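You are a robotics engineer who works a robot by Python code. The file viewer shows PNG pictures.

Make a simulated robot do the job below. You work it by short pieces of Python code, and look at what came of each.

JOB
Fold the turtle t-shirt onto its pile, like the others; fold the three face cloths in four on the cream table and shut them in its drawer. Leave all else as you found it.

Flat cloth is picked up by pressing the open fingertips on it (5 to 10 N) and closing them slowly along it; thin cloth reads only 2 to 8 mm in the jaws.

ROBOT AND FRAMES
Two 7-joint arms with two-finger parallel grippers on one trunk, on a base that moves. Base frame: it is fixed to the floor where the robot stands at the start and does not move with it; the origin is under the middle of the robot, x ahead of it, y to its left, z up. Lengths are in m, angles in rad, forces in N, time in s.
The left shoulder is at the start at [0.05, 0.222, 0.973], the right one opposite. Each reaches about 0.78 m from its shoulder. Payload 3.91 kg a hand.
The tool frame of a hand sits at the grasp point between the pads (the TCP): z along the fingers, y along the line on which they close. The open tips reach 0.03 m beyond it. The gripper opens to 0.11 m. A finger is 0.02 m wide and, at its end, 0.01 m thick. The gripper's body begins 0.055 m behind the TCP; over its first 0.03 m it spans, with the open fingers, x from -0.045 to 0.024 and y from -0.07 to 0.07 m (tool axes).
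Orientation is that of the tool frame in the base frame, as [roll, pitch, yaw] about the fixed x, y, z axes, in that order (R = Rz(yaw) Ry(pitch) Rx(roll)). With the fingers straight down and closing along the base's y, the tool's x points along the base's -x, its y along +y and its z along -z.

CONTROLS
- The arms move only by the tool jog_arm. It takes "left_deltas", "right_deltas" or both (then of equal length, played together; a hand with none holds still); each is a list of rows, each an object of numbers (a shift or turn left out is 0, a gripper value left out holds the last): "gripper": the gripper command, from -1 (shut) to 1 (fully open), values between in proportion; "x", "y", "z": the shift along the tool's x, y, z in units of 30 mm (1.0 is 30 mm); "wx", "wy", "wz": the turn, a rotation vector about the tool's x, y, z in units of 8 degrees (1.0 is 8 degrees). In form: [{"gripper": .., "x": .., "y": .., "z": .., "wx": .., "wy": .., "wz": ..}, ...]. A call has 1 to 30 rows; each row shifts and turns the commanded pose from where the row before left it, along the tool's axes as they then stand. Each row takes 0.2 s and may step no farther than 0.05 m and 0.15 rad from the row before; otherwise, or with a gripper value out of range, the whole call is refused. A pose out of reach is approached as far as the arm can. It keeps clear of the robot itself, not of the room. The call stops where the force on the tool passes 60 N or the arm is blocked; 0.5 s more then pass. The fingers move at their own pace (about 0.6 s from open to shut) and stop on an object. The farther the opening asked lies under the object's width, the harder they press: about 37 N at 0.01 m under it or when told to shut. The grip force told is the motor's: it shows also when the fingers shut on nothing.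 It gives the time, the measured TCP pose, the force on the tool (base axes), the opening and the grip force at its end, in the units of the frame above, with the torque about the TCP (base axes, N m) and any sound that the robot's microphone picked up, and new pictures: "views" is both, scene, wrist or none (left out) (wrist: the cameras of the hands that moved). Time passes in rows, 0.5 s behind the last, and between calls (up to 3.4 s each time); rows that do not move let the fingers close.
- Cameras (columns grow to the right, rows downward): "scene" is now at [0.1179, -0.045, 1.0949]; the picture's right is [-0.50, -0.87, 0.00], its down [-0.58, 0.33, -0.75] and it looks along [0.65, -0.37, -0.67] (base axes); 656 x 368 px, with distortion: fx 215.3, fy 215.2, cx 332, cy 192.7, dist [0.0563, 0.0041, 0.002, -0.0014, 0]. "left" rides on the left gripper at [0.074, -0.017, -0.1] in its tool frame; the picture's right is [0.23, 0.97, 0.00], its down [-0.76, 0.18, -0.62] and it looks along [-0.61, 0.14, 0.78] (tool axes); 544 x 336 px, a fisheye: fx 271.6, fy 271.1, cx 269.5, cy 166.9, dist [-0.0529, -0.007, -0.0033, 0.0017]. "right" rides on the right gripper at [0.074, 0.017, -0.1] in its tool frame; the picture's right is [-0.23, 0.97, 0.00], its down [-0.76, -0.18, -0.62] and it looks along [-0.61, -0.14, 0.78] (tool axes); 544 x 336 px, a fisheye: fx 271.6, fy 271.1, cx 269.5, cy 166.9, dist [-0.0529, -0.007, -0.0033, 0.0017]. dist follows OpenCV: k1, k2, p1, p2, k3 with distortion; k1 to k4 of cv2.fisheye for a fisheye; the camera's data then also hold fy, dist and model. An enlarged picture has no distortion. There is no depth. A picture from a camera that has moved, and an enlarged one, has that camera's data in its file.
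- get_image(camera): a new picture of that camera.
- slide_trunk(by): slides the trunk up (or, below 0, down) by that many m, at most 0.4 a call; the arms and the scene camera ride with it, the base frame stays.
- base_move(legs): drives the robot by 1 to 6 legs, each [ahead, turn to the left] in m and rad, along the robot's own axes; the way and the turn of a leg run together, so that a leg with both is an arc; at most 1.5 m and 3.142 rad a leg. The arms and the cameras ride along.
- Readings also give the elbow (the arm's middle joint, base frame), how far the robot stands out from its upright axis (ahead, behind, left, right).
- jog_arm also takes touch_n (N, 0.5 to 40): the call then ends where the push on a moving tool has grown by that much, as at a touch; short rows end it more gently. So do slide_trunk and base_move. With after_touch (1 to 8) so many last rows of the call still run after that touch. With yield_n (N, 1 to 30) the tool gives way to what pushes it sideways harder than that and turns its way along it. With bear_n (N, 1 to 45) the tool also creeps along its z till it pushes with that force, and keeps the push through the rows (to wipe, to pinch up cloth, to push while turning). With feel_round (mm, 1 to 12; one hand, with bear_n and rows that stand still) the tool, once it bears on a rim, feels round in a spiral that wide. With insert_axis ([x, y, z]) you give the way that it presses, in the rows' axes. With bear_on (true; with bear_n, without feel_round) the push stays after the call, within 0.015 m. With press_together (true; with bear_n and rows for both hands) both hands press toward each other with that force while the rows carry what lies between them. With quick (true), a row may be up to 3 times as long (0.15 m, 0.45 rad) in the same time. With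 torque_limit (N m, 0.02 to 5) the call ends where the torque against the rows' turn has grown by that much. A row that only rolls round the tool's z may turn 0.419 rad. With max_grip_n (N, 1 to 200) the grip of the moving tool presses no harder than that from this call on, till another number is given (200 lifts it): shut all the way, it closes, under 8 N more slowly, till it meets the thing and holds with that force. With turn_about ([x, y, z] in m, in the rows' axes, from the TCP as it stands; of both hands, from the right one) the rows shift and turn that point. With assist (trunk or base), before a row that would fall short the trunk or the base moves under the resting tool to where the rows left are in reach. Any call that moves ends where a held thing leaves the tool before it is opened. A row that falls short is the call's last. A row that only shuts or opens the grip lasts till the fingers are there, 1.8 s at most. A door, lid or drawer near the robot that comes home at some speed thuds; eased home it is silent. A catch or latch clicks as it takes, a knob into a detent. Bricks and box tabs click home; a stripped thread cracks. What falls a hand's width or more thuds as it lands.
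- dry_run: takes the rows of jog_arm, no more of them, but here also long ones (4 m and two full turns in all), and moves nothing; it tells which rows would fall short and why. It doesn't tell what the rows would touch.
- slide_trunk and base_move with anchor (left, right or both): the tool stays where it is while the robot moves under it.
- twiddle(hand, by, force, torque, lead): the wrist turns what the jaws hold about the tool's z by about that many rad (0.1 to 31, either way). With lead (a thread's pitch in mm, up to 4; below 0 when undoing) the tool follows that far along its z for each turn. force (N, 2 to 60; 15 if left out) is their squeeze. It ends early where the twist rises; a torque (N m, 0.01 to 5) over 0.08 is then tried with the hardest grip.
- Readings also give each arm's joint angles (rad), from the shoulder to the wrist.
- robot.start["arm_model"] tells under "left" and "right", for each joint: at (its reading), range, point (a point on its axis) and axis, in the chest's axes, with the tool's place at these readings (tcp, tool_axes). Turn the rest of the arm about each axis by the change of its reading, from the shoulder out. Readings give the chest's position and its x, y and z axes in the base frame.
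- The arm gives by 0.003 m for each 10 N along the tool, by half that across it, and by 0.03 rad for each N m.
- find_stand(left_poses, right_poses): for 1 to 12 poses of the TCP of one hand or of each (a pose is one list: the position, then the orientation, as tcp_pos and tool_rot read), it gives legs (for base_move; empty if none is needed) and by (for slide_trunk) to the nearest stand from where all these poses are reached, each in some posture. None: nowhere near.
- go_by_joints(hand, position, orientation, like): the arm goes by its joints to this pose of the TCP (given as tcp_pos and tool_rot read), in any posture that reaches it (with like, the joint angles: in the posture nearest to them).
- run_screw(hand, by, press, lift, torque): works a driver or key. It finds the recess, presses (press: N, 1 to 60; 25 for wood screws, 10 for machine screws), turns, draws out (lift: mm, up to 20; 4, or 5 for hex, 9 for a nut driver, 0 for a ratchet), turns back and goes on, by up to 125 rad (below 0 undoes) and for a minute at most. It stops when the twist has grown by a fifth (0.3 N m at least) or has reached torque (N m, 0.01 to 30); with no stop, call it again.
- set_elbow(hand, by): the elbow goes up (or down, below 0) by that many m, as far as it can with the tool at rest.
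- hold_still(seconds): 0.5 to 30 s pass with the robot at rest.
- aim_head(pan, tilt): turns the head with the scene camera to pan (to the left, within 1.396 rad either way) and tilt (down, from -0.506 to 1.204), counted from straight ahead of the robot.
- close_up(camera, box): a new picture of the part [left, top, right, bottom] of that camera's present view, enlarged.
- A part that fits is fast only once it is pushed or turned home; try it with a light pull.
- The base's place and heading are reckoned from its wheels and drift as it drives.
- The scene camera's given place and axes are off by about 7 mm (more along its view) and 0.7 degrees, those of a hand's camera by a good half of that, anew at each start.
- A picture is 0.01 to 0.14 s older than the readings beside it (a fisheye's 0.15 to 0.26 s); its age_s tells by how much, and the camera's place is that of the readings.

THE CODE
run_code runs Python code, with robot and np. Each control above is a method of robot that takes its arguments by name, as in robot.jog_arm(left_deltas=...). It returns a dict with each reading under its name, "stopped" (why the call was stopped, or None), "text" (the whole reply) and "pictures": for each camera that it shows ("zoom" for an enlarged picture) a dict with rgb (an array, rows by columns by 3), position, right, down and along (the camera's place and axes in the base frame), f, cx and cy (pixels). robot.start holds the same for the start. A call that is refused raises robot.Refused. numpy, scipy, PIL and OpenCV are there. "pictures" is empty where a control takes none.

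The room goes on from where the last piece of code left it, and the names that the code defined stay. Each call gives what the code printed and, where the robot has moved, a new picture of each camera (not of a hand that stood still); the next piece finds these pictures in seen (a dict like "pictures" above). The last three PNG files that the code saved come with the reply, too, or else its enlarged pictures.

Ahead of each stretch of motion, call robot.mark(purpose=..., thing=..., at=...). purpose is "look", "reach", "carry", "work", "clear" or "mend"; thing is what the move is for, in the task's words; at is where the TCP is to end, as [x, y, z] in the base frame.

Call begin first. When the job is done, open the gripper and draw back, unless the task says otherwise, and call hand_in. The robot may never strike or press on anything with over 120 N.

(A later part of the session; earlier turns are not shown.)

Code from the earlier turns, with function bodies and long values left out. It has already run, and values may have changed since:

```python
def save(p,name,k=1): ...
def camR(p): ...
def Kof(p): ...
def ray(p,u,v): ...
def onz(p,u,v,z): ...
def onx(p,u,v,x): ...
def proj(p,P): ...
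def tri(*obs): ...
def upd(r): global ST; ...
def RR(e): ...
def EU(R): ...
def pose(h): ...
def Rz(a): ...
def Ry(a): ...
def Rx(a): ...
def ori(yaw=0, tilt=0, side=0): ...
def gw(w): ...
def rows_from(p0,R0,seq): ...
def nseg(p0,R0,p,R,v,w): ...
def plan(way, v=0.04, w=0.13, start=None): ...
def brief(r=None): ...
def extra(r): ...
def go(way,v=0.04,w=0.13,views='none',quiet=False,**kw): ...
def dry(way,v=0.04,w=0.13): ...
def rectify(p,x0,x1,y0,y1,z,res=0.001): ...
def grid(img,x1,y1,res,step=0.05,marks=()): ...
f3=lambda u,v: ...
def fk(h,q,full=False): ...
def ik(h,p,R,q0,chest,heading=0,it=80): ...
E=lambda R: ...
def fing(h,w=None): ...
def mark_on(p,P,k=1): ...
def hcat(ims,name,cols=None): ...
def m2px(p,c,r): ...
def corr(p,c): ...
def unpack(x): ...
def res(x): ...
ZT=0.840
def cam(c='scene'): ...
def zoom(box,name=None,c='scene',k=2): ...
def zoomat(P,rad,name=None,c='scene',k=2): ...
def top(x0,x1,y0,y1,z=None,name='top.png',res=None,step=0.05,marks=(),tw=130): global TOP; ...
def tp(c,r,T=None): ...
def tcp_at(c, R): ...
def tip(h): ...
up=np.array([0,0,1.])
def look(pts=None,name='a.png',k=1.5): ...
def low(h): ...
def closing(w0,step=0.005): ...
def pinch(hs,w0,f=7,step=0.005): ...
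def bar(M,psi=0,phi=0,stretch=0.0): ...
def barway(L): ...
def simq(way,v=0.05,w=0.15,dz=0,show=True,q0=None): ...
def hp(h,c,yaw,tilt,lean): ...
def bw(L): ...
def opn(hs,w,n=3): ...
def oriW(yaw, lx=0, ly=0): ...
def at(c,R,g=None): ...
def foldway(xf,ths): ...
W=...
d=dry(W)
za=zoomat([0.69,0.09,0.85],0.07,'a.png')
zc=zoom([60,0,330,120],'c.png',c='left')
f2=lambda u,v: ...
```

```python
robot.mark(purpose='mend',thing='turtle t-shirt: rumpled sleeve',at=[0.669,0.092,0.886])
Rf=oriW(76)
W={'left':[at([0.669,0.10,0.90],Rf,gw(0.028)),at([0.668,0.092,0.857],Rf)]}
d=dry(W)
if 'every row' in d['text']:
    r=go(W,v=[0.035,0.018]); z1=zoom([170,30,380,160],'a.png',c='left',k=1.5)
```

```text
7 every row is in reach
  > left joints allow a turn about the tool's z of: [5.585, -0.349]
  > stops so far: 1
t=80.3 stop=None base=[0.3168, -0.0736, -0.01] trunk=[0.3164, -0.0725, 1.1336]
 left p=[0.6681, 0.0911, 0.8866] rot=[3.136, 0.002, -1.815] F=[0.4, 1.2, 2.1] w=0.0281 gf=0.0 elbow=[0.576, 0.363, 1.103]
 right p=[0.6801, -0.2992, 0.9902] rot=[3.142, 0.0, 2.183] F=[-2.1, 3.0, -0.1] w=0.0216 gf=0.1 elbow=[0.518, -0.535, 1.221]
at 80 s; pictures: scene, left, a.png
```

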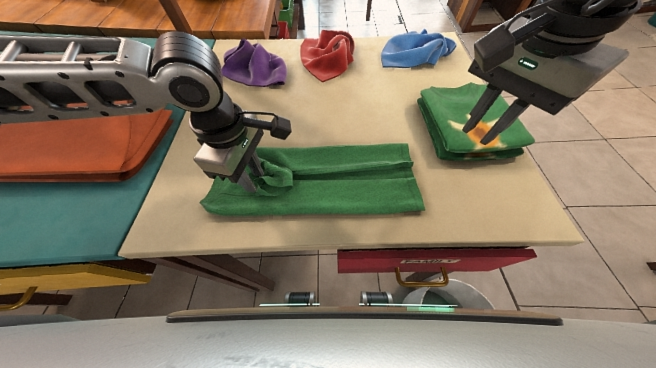

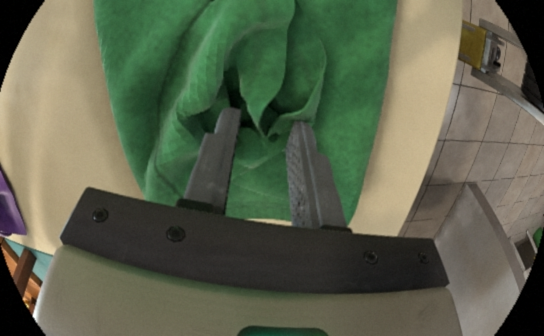

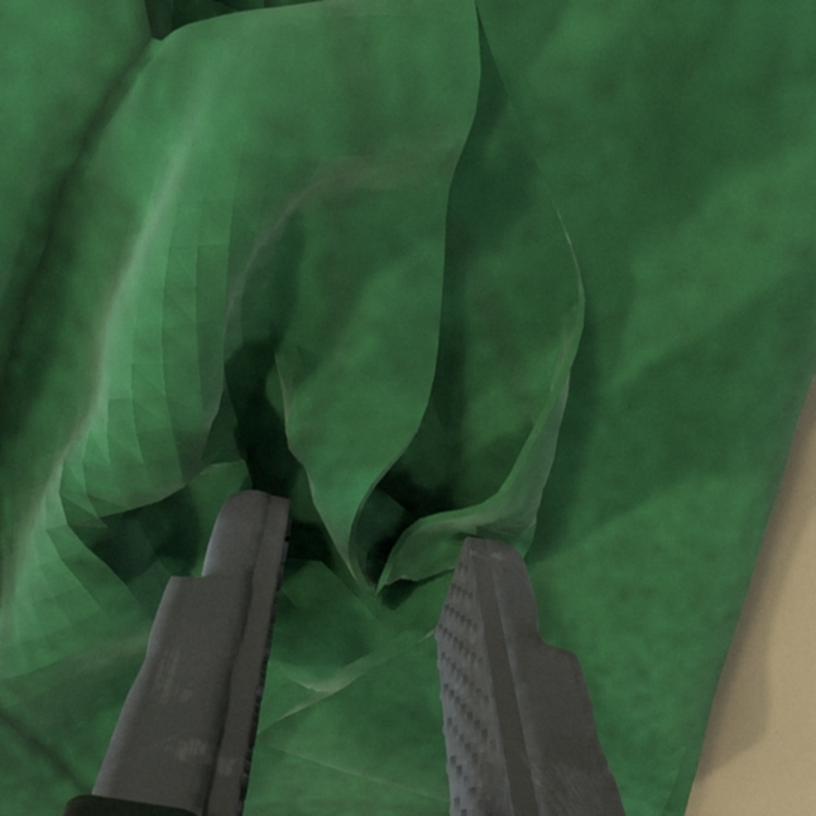

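```python
def shut(hs,n=3): 
    r=upd(robot.jog_arm(**{h+'_deltas':[{'gripper':-1.0}]+[{}]*(n-1) for h in hs})); return r
r=go({'left':[at([0.668,0.088,0.855],Rf)]},quiet=True)
r=shut(['left']); print(r['left_width'])
W={'left':[at([0.655,0.092,0.872],oriW(76,5)),at([0.632,0.098,0.868],oriW(74,14)),at([0.620,0.101,0.857],oriW(72,18))]}
d=dry(W)
if 'every row' in d['text']:
    r=go(W,v=0.015); z1=zoom([130,0,410,173],'a.png',c='left',k=1.5); zoomat([0.69,0.07,0.85],0.1,'b.png')
```

```text
> left joints allow a turn about the tool's z of: [5.585, -0.349]
  > stops so far: 1
0.0022
4 left hand would fall short: row 4 (row 4: joint 4 at its end (1 is at the shoulder); short by 0.016 m and 0.07 rad; the last pose is in reach with the trunk moved by 0.05 m; with assist the robot looks for a place from which the rows are in reach)
at 82 s; pictures: scene, left
```

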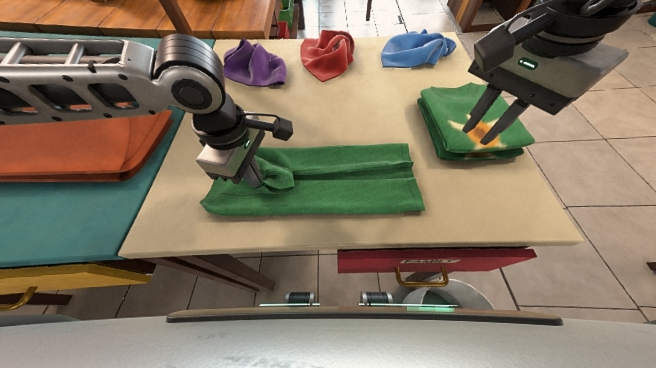

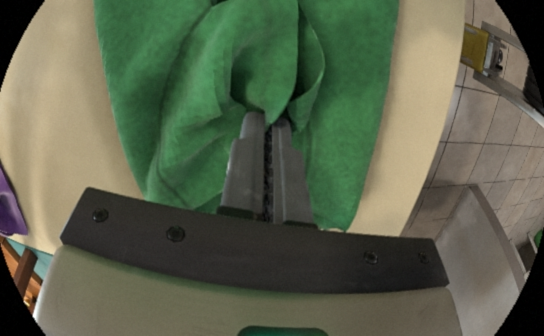

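```python
W={'left':[at([0.655,0.092,0.872],oriW(76,3)),at([0.632,0.098,0.868],oriW(74,7)),at([0.618,0.101,0.856],oriW(72,8))]}
d=dry(W)
if 'every row' in d['text']:
    r=go(W,v=0.015); z1=zoom([130,0,410,173],'a.png',c='left',k=1.5); zoomat([0.69,0.07,0.85],0.1,'b.png')
```

```text
3 every row is in reach
  > left joints allow a turn about the tool's z of: [5.934, -0.175]
  > stops so far: 1
t=84.0 stop=None base=[0.3168, -0.0735, -0.01] trunk=[0.3164, -0.0725, 1.1336]
 left p=[0.6133, 0.1009, 0.8861] rot=[-3.011, 0.04, -1.883] F=[1.6, 2.5, 1.9] w=0.0022 gf=29.0 elbow=[0.547, 0.386, 1.099]
 right p=[0.6801, -0.2993, 0.99] rot=[3.142, 0.0, 2.183] F=[-2.3, 2.9, -0.3] w=0.0216 gf=0.0 elbow=[0.518, -0.535, 1.22]
at 84 s; pictures: scene, left, a.png, b.png
```

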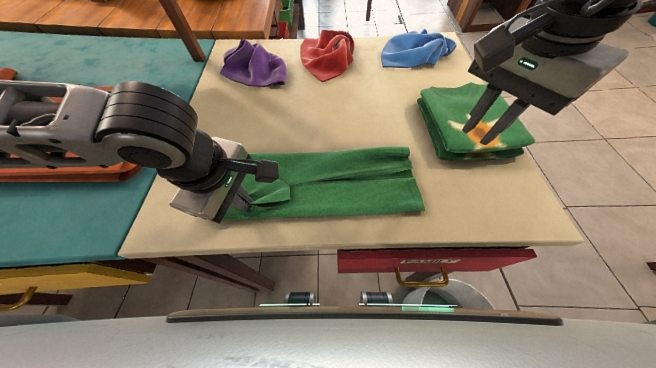

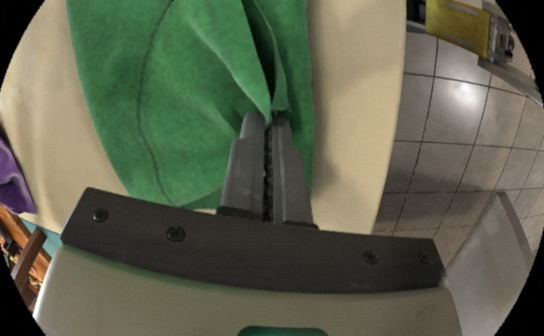

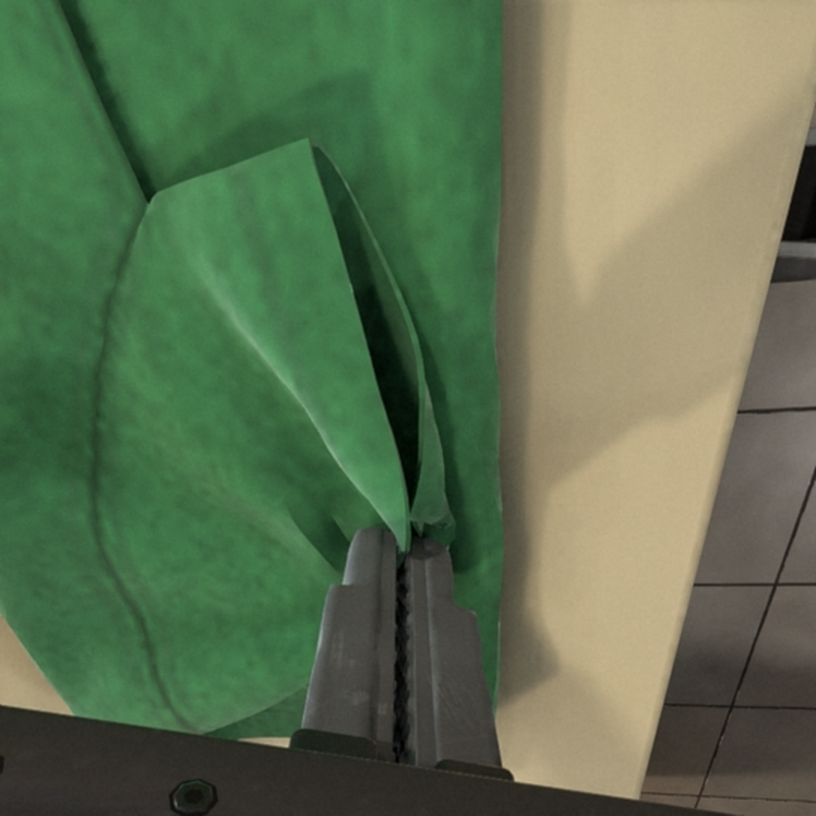

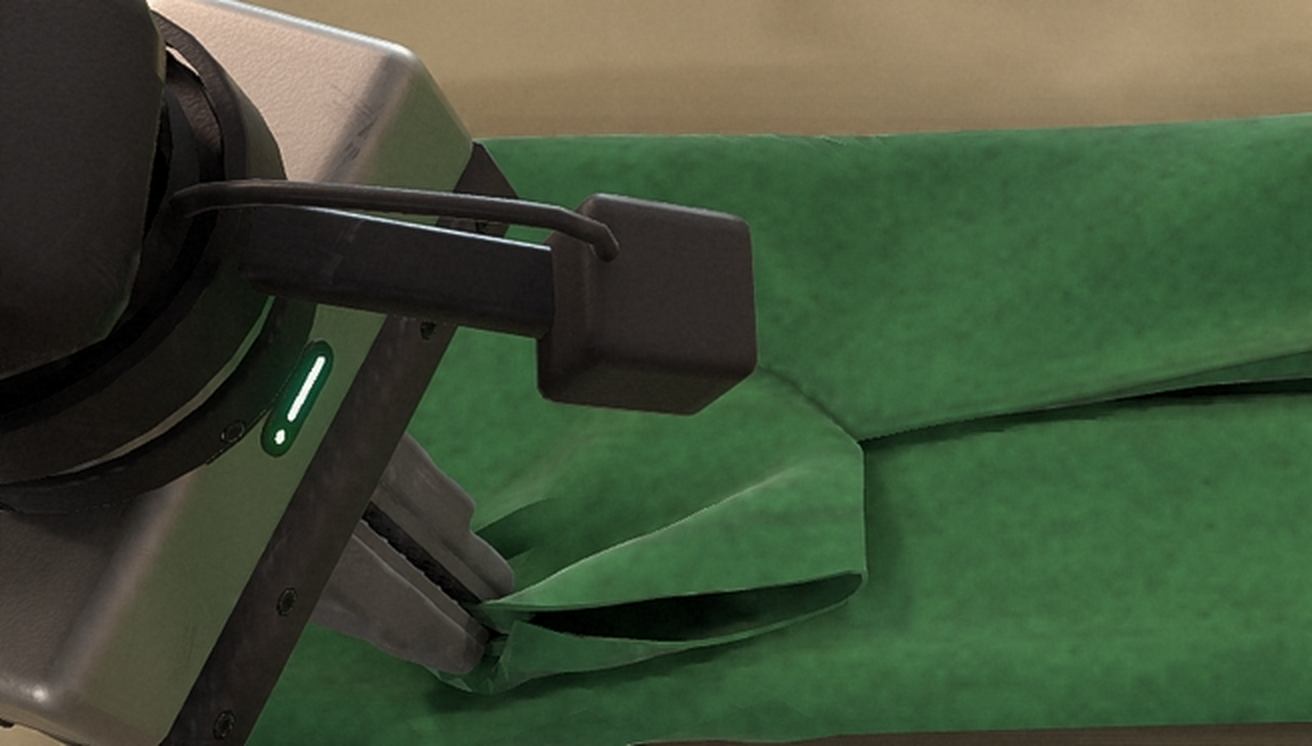

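```python
robot.mark(purpose='clear',thing='turtle t-shirt: sleeve',at=[0.62,0.10,0.93])
r=opn(['left'],0.02,2)
r=go({'left':[at([0.616,0.104,0.875],oriW(70,3)),at([0.62,0.10,0.915],oriW(55,0),gw(0.03))]},v=0.025,quiet=True)
top(0.52,1.0,-0.33,0.29)
```

```text
> left joints allow a turn about the tool's z of: [5.236, -0.524]
  > stops so far: 1
top: x=1.0000-row*0.000480, y=0.2900-col*0.000480
at 86 s; pictures: scene, left, top.png
```

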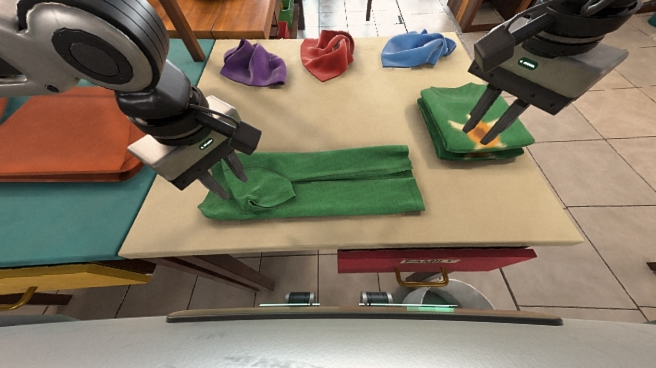

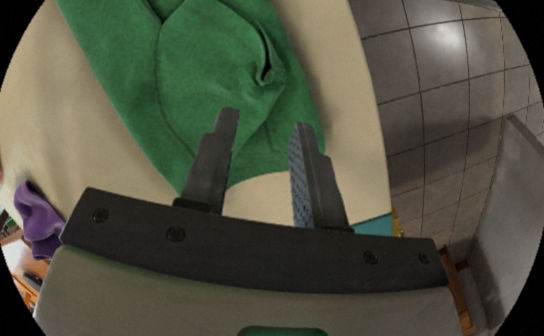

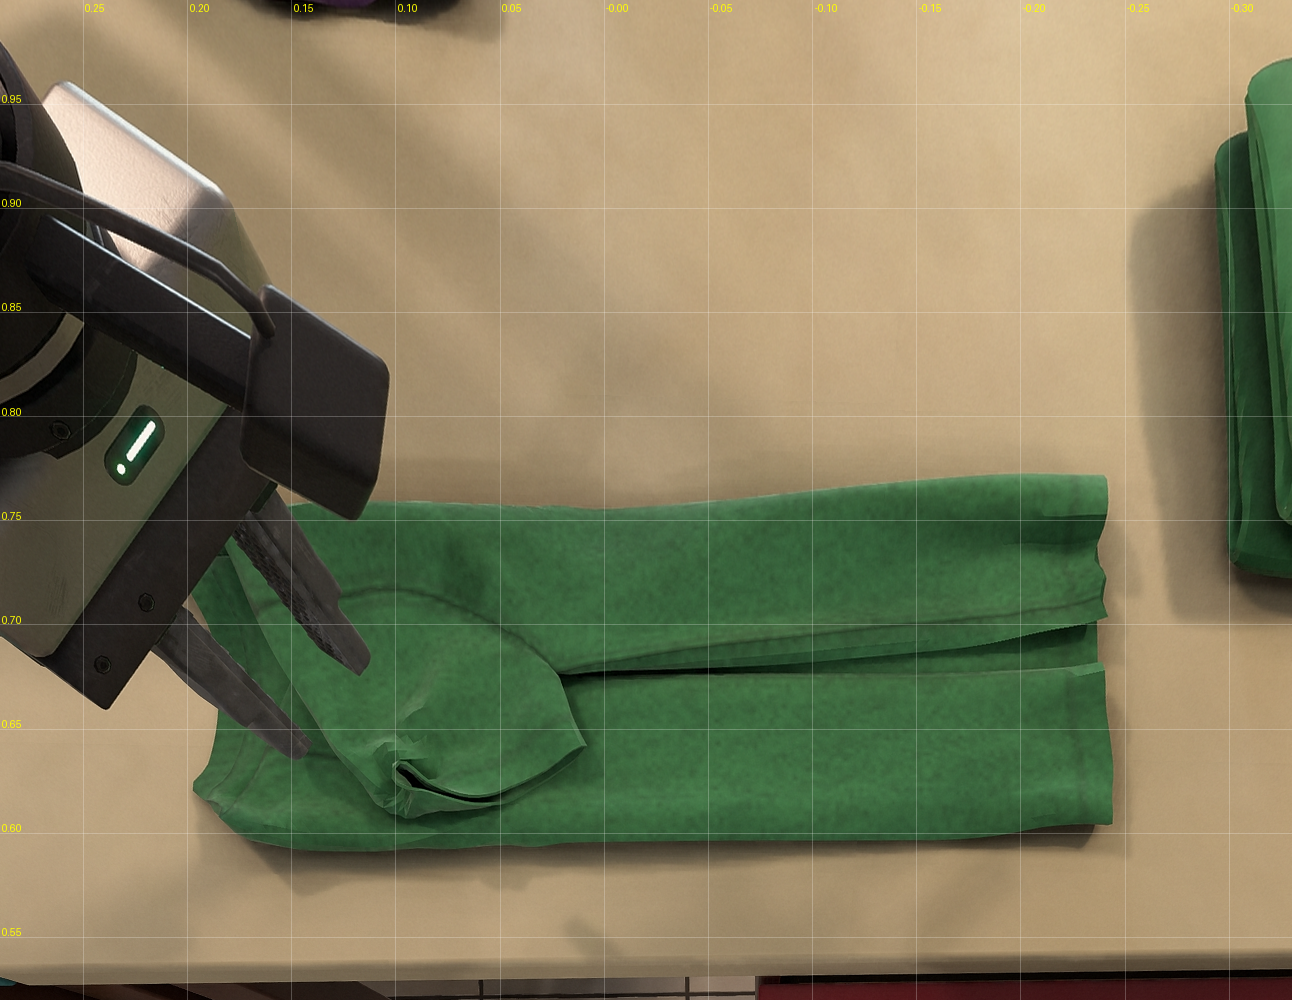

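```python
def hemfold(ths,yawL=0,spL=-10,spR=8,leanL=25,leanR=12,y0=-0.221,y1=0.163):
    W={'left':[],'right':[]}; yc=(y0+y1)/2; rad=(y1-y0)/2
    for th in ths:
        t=np.radians(th); s=th/180; z=ZT+0.006+0.80*rad*np.sin(t)+0.016*s; y=yc-rad*np.cos(t)
        W['left'].append(at([0.755-0.010*s,y,z],oriW(yawL,spL,-leanL*s)))
        W['right'].append(at([0.617-0.010*s,y,z],oriW(0,spR,-leanR*s)))
    return W
for spL,spR in[(-10,8),(-6,10),(-12,12)]:
    cl=np.array([0.755,-0.221,ZT]); cr=np.array([0.617,-0.221,ZT])
    A={'left':[at([0.76,-0.08,0.93],oriW(15,spL)),at(cl+0.035*up,oriW(0,spL),gw(0.032)),at(cl+0.008*up,oriW(0,spL))],'right':[at([0.62,-0.27,0.92],oriW(-15,spR)),at(cr+0.035*up,oriW(0,spR),gw(0.032)),at(cr+0.008*up,oriW(0,spR))]}
    F=hemfold((25,50,75,100,125,150,180),0,spL,spR)
    d=dry({h:A[h]+F[h] for h in A},v=0.1,w=0.3)
```

```text
13 right hand would fall short: row 12, 13 (row 12: joint 2 at its end (1 is at the shoulder); short by 0.062 m and 0.035 rad; no clear posture reaches the last pose from here; with assist the robot looks for a place from which the rows are in reach)
13 right hand would fall short: row 12, 13 (row 12: joint 2 at its end (1 is at the shoulder); short by 0.062 m and 0.035 rad; no clear posture reaches the last pose from here; with assist the robot looks for a place from which the rows are in reach)
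13 right hand would fall short: row 3, 4, 11, 12, 13 (row 3: joint 4 at its end (1 is at the shoulder); short by 0.005 m and 0.035 rad; no clear posture reaches the last pose from here; with assist the robot looks for a place from which the rows are in reach)
at 86 s; pictures: scene
```

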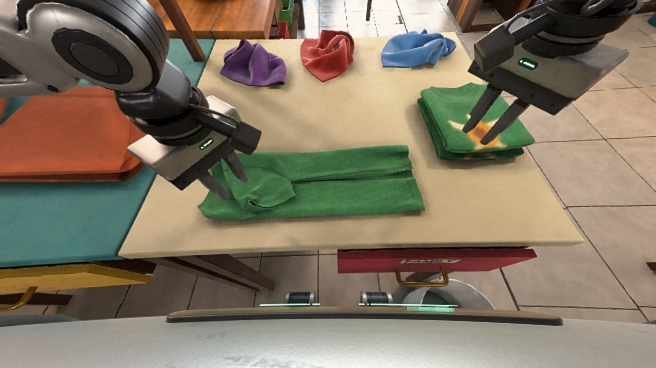

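```python
spL,spR=-8,6
A={'left':[at([0.76,-0.08,0.93],oriW(15,spL)),at(cl+0.035*up,oriW(0,spL),gw(0.032)),at(cl+0.008*up,oriW(0,spL))],'right':[at([0.62,-0.27,0.92],oriW(-15,spR)),at(cr+0.035*up,oriW(0,spR),gw(0.032)),at(cr+0.008*up,oriW(0,spR))]}
def hem2(L):
    return {'left':[at([0.755+dx,y,z],oriW(0,spL,ll)) for y,z,dx,ll,lr in L],'right':[at([0.617+dx,y,z],oriW(0,spR,lr)) for y,z,dx,ll,lr in L]}
for yend,lrr in[(0.073,-10),(0.073,0),(0.055,-10)]:
    F=hem2([(-0.245,0.885,0,-8,0),(-0.29,0.915,0,-22,0),(-0.24,0.98,0,-12,0),(-0.13,1.02,-0.003,-10,0),(-0.02,0.98,-0.006,-20,lrr/2),(yend-0.02,0.91,-0.01,-25,lrr),(yend,0.865,-0.01,-28,lrr)])
    d=dry({h:A[h]+F[h] for h in A},v=0.1,w=0.3)
```

```text
16 every row is in reach
16 every row is in reach
15 every row is in reach
at 86 s; pictures: scene
```

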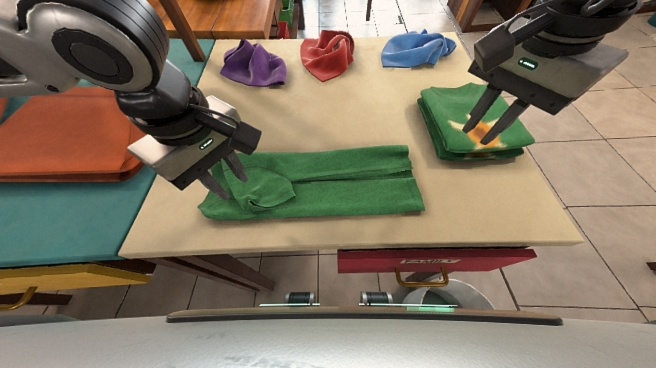

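```python
robot.mark(purpose='reach',thing='turtle t-shirt: hem corners',at=[0.755,-0.221,0.875])
cl=np.array([0.755,-0.2215,ZT]); cr=np.array([0.617,-0.2235,ZT])
A={'left':[at([0.76,-0.08,0.93],oriW(15,spL)),at(cl+0.035*up,oriW(0,spL),gw(0.032)),at(cl+0.014*up,oriW(0,spL))],'right':[at([0.62,-0.27,0.92],oriW(-15,spR),gw(0.032)),at(cr+0.035*up,oriW(0,spR)),at(cr+0.014*up,oriW(0,spR))]}
r=go(A,v=[0.04,0.035,0.015]); look({'left':[cl],'right':[cr]})
```

```text
> left joints allow a turn about the tool's z of: [4.014, -1.92]
  > right joints allow a turn about the tool's z of: [4.538, -1.571]
  > stops so far: 1
t=89.2 stop=None base=[0.3168, -0.0736, -0.01] trunk=[0.3163, -0.0724, 1.1339]
 left p=[0.7608, -0.2216, 0.8842] rot=[-3.142, -0.138, -3.136] F=[1.8, 1.4, 0.3] w=0.0332 gf=0.0 elbow=[0.638, 0.025, 1.094]
 right p=[0.614, -0.2244, 0.8835] rot=[-3.142, 0.105, -3.136] F=[-1.8, 1.6, 0.4] w=0.0316 gf=0.1 elbow=[0.584, -0.488, 1.189]
at 89 s; pictures: scene, right, left, a.png
```

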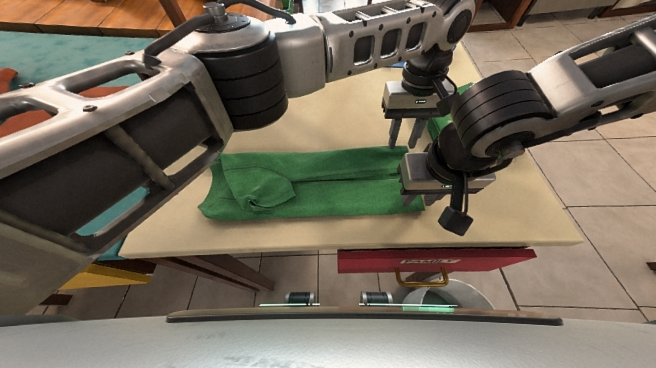

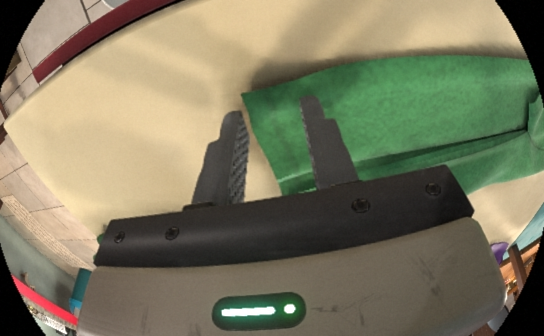

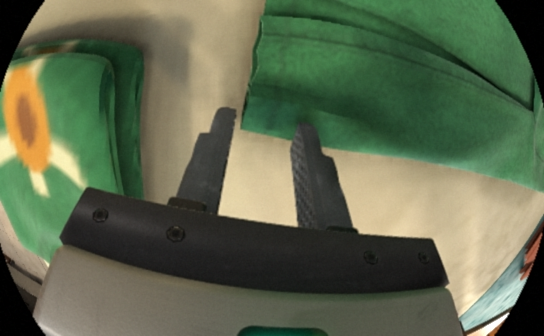

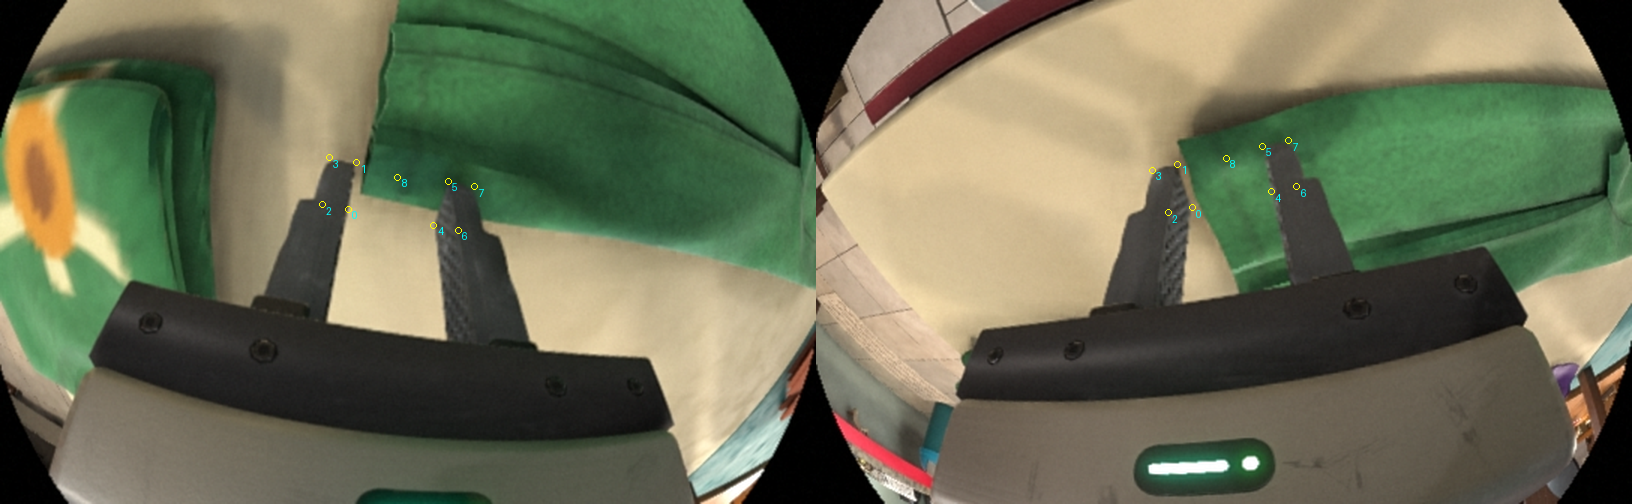

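```python
cl=np.array([0.751,-0.214,ZT]); cr=np.array([0.617,-0.217,ZT])
r=go({'left':[at(cl+0.007*up,oriW(0,spL))],'right':[at(cr+0.007*up,oriW(0,spR))]},quiet=True)
r=pinch(['left','right'],0.032,f=8)
def grips(name='a.png',box=(190,50,350,149),k=1.2):
    hcat([mark_on(zoom(box,c=h),[[0,0,0]],k) for h in('left','right')],name)
grips()
```

```text
> left joints allow a turn about the tool's z of: [4.014, -1.745]
  > right joints allow a turn about the tool's z of: [4.538, -1.571]
  > stops so far: 1
  > left joints allow a turn about the tool's z of: [4.014, -1.745]
  > right joints allow a turn about the tool's z of: [4.538, -1.571]
  > stops so far: 1
t=102.1 stop=None base=[0.3168, -0.0736, -0.01] trunk=[0.3156, -0.072, 1.1338]
 left p=[0.7547, -0.2132, 0.8731] rot=[3.14, -0.136, 3.136] F=[0.7, 3.2, 8.7] w=0.0081 gf=4.7 elbow=[0.642, 0.038, 1.087]
 right p=[0.6142, -0.216, 0.8738] rot=[-3.142, 0.112, 3.138] F=[-1.8, 2.4, 7.1] w=0.0043 gf=33.2 elbow=[0.594, -0.477, 1.186]
left low [ 0.7578 -0.2132  0.8424]
right low [ 0.6116 -0.216   0.8433]
at 102 s; pictures: scene, right, left, a.png
```

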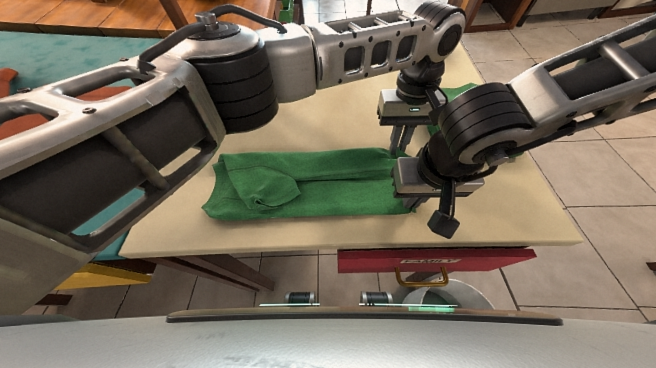

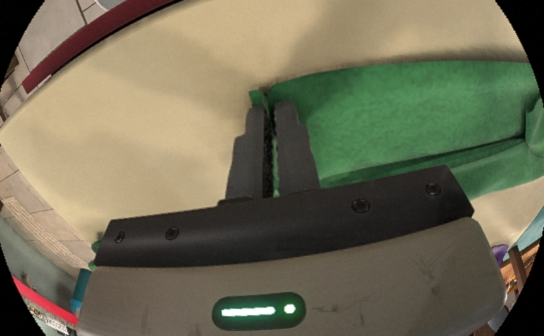

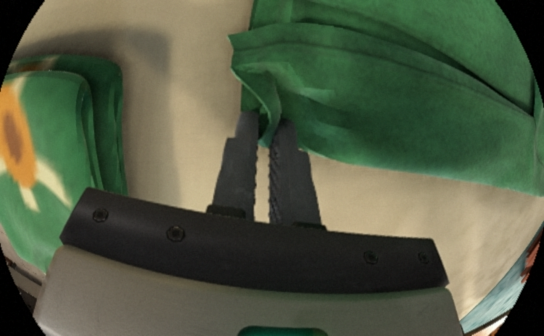

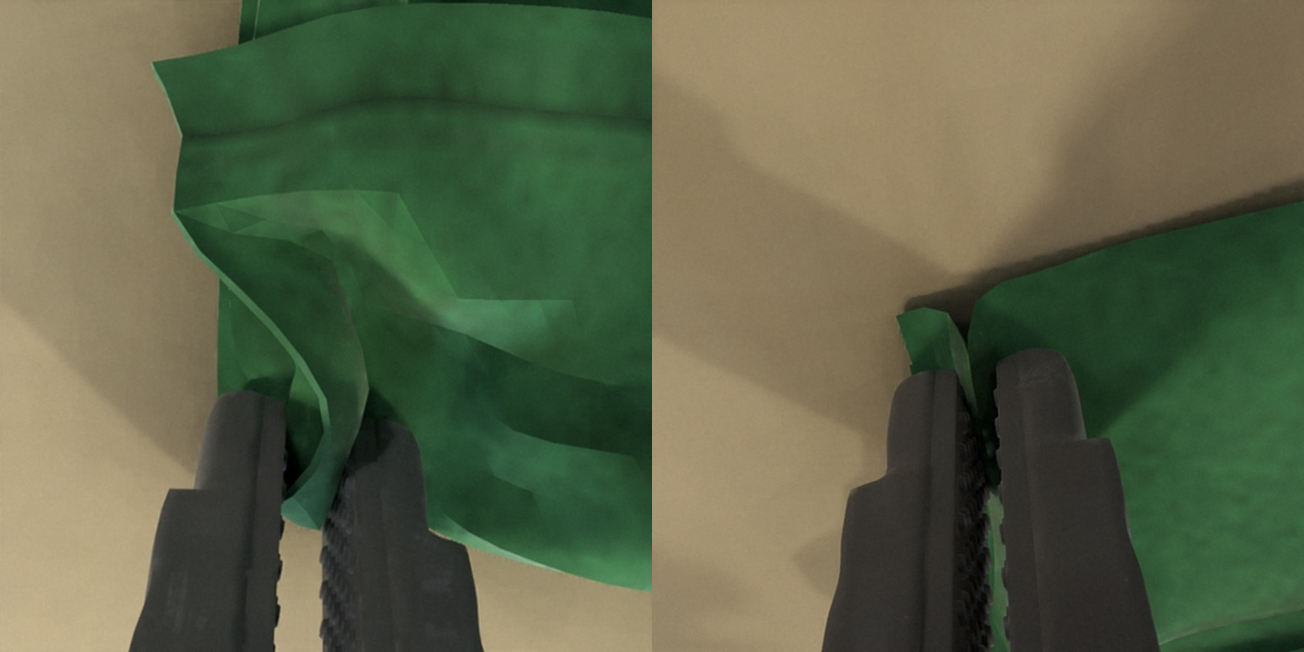

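```python
r=shut(['left'],3); brief(r); grips()
```

```text
t=102.8 stop=None base=[0.3168, -0.0736, -0.01] trunk=[0.3157, -0.072, 1.1338]
 left p=[0.7547, -0.2132, 0.8731] rot=[3.14, -0.136, 3.136] F=[0.7, 3.0, 8.1] w=0.0081 gf=4.3 elbow=[0.642, 0.038, 1.087]
 right p=[0.6142, -0.216, 0.8738] rot=[-3.142, 0.112, 3.138] F=[-1.9, 2.5, 7.4] w=0.0043 gf=32.7 elbow=[0.594, -0.477, 1.186]
at 103 s; pictures: scene, a.png
```

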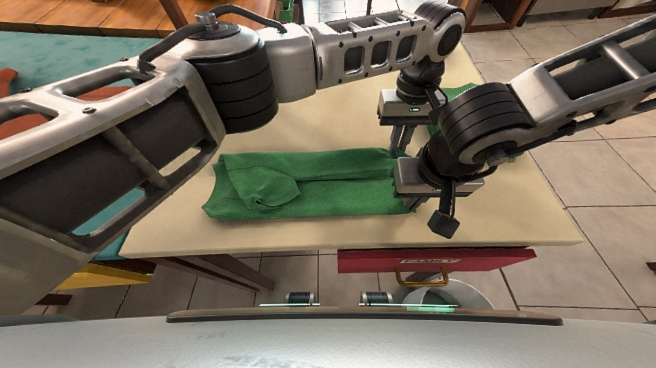

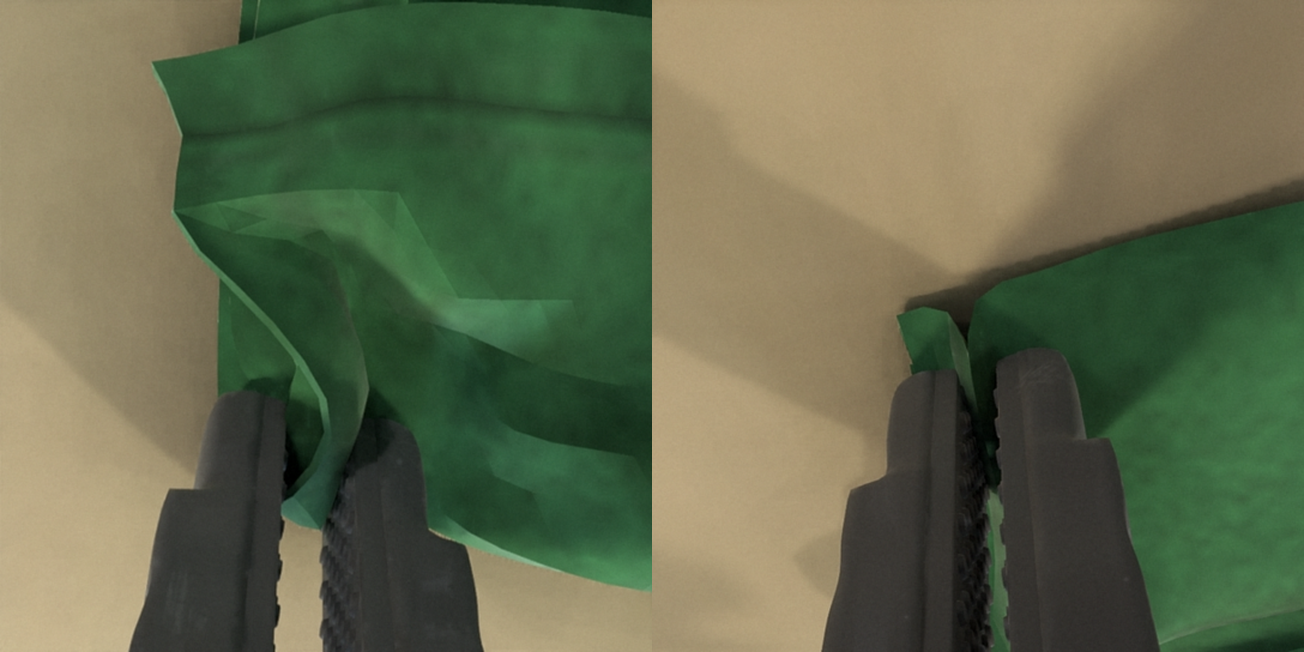

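```python
robot.mark(purpose='work',thing='turtle t-shirt: fold the hem up to the collar',at=[0.745,0.08,0.89])
r=upd(robot.jog_arm(left_deltas=[{'z':-0.13,'gripper':-1},{},{}],right_deltas=[{'z':-0.13,'gripper':-1},{},{}])); extra(r); brief(r); grips()
```

```text
> left joints allow a turn about the tool's z of: [4.014, -1.745]
  > right joints allow a turn about the tool's z of: [4.538, -1.571]
  > stops so far: 1
t=103.5 stop=None base=[0.3168, -0.0736, -0.01] trunk=[0.3163, -0.0724, 1.1336]
 left p=[0.7544, -0.2136, 0.8751] rot=[3.14, -0.138, 3.135] F=[0.1, 1.9, 0.7] w=0.0046 gf=31.9 elbow=[0.643, 0.038, 1.088]
 right p=[0.6143, -0.2166, 0.875] rot=[3.142, 0.108, 3.138] F=[-1.6, 1.6, 0.0] w=0.0043 gf=33.5 elbow=[0.593, -0.478, 1.187]
at 104 s; pictures: scene, left, a.png
```

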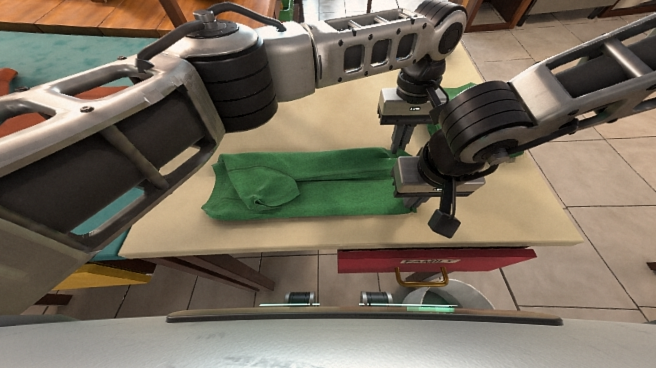

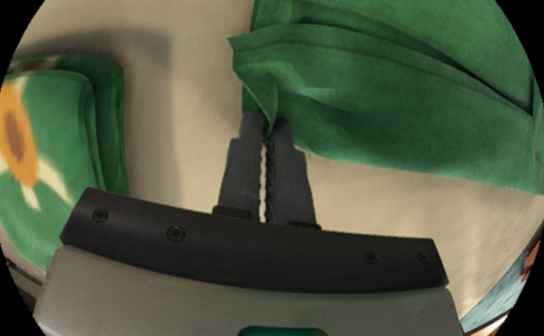

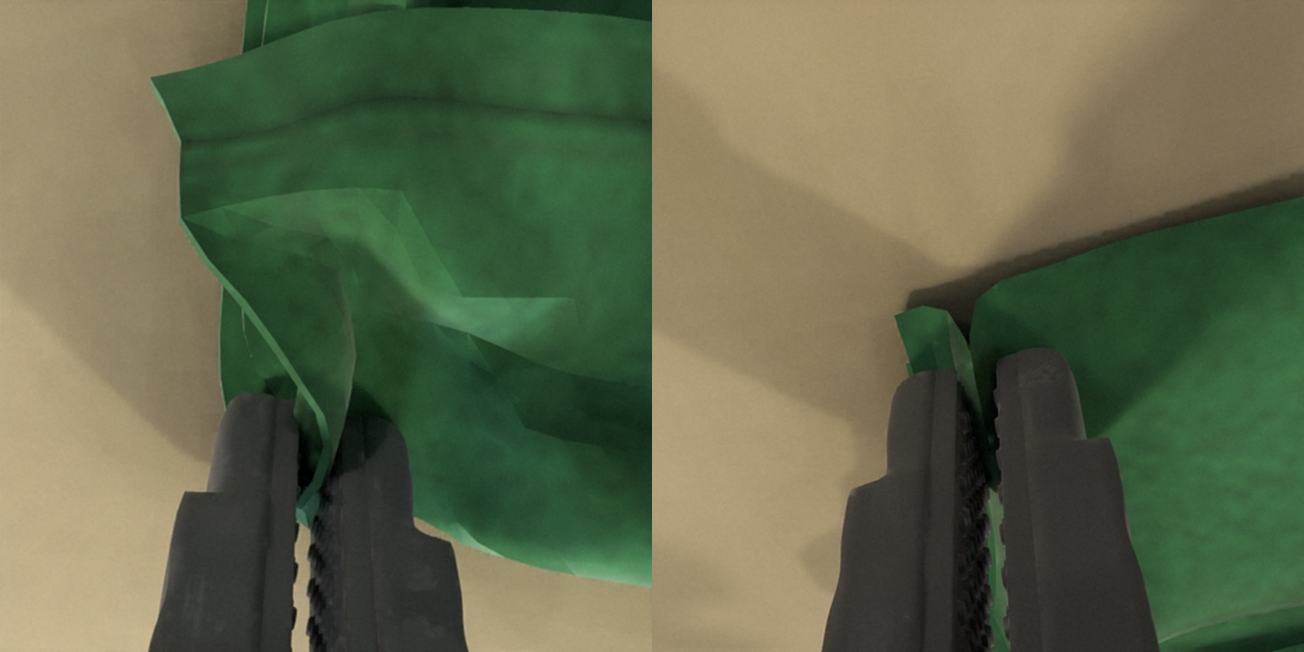

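```python
def hem2(L):
    return {'left':[at([0.751+dx,y,z],oriW(0,spL,ll)) for y,z,dx,ll,lr in L],'right':[at([0.617+dx,y,z],oriW(0,spR,lr)) for y,z,dx,ll,lr in L]}
W=hem2([(-0.225,0.872,0,-3,0),(-0.25,0.90,0,-11,0),(-0.29,0.92,0,-22,0),(-0.275,0.955,0,-18,0),(-0.24,0.99,0,-12,0)])
d=dry(W,v=0.025)
if 'every row' in d['text']:
    r=go(W,v=0.022,w=0.1); top(0.52,1.0,-0.33,0.29); look()
```

```text
10 every row is in reach
  > left joints allow a turn about the tool's z of: [4.189, -1.745]
  > right joints allow a turn about the tool's z of: [4.887, -1.222]
  > stops so far: 1
t=107.5 stop=None base=[0.3168, -0.0736, -0.01] trunk=[0.3165, -0.0725, 1.1344]
 left p=[0.7564, -0.2332, 1.0192] rot=[-2.929, -0.136, 3.115] F=[-0.4, 0.8, 2.5] w=0.0043 gf=31.0 elbow=[0.654, 0.059, 1.15]
 right p=[0.6142, -0.2391, 1.0196] rot=[-3.14, 0.103, 3.136] F=[1.0, 1.8, -0.9] w=0.0043 gf=32.7 elbow=[0.525, -0.515, 1.255]
top: x=1.0000-row*0.000480, y=0.2900-col*0.000480
at 112 s; pictures: scene, right, left, top.png, a.png
```

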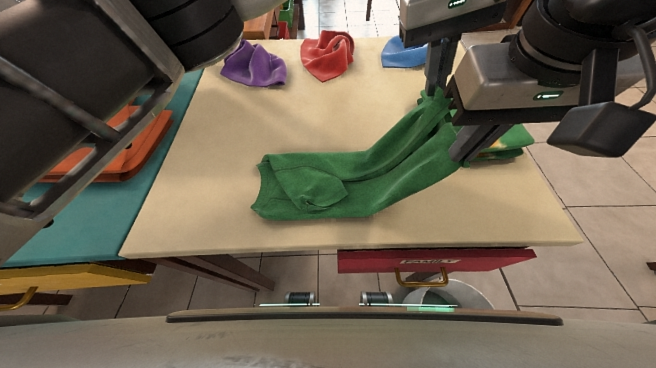

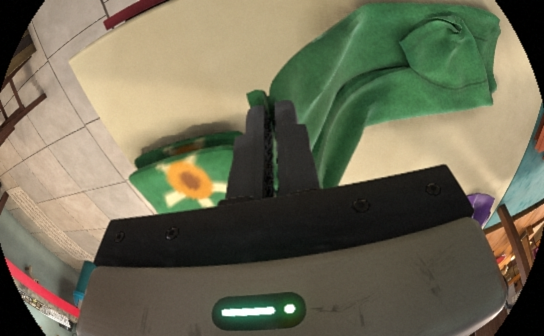

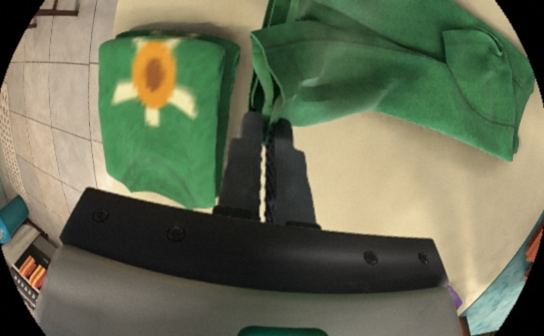

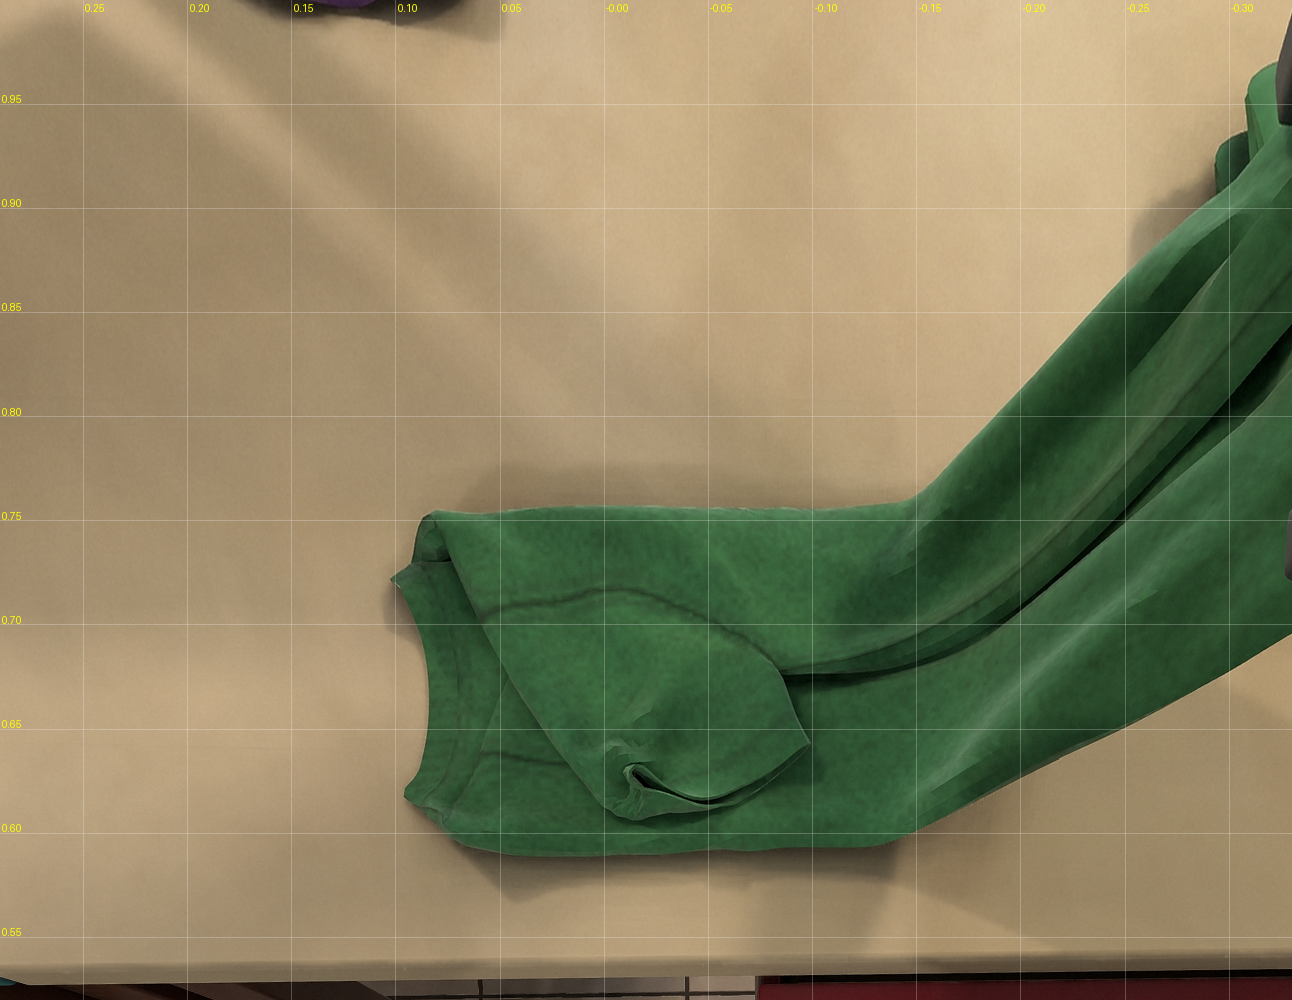

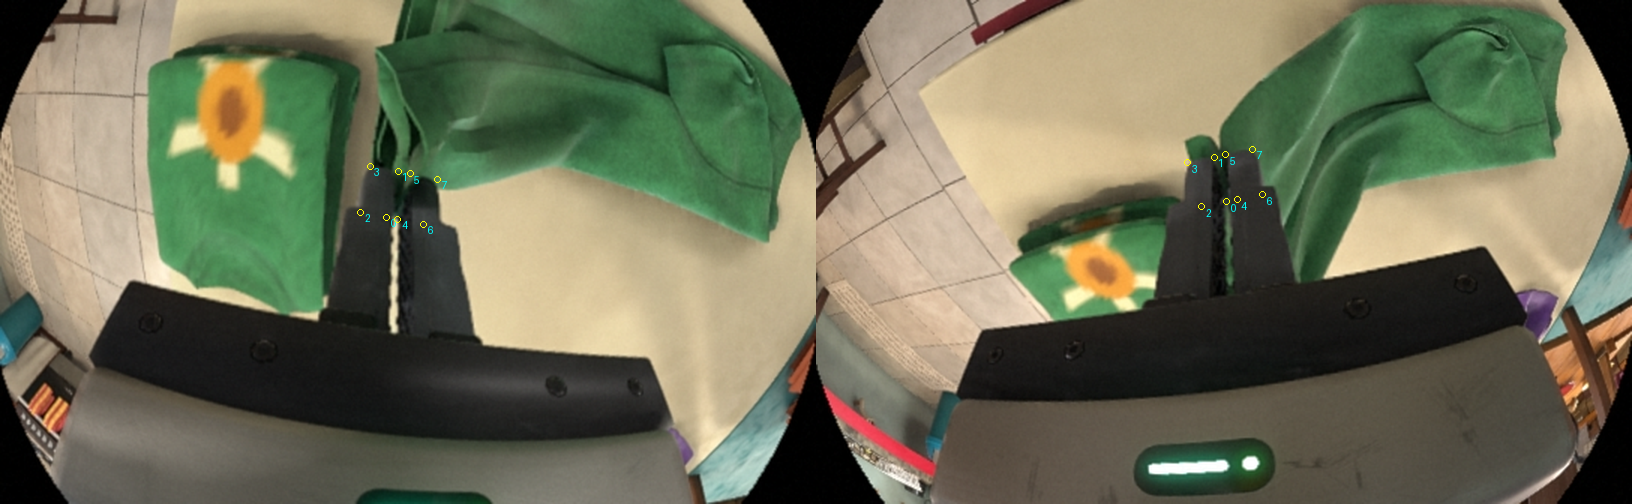

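```python
W=hem2([(-0.19,1.0,-0.002,-10,0),(-0.126,1.005,-0.005,-12,-3),(-0.06,0.985,-0.008,-18,-8),(0.0,0.94,-0.011,-25,-14),(0.03,0.895,-0.013,-30,-18),(0.038,0.872,-0.013,-32,-20)])
d=dry(W,v=0.025)
if 'every row' in d['text']:
    r=go(W,v=0.024,w=0.1); top(0.52,1.0,-0.33,0.29); look()
```

```text
18 every row is in reach
  > left joints allow a turn about the tool's z of: [3.665, -2.269]
  > right joints allow a turn about the tool's z of: [4.189, -1.571]
  > stops so far: 1
t=120.0 stop=None base=[0.3168, -0.0736, -0.01] trunk=[0.3163, -0.0726, 1.1349]
 left p=[0.741, 0.0534, 0.8965] rot=[-2.58, -0.119, 3.072] F=[-1.6, 1.2, 1.7] w=0.0043 gf=31.2 elbow=[0.563, 0.357, 1.045]
 right p=[0.5992, 0.0483, 0.8992] rot=[-2.791, 0.096, -3.1] F=[-0.1, 0.7, 0.8] w=0.0038 gf=30.0 elbow=[0.63, -0.163, 1.146]
top: x=1.0000-row*0.000480, y=0.2900-col*0.000480
at 120 s; pictures: scene, right, left, top.png, a.png
```

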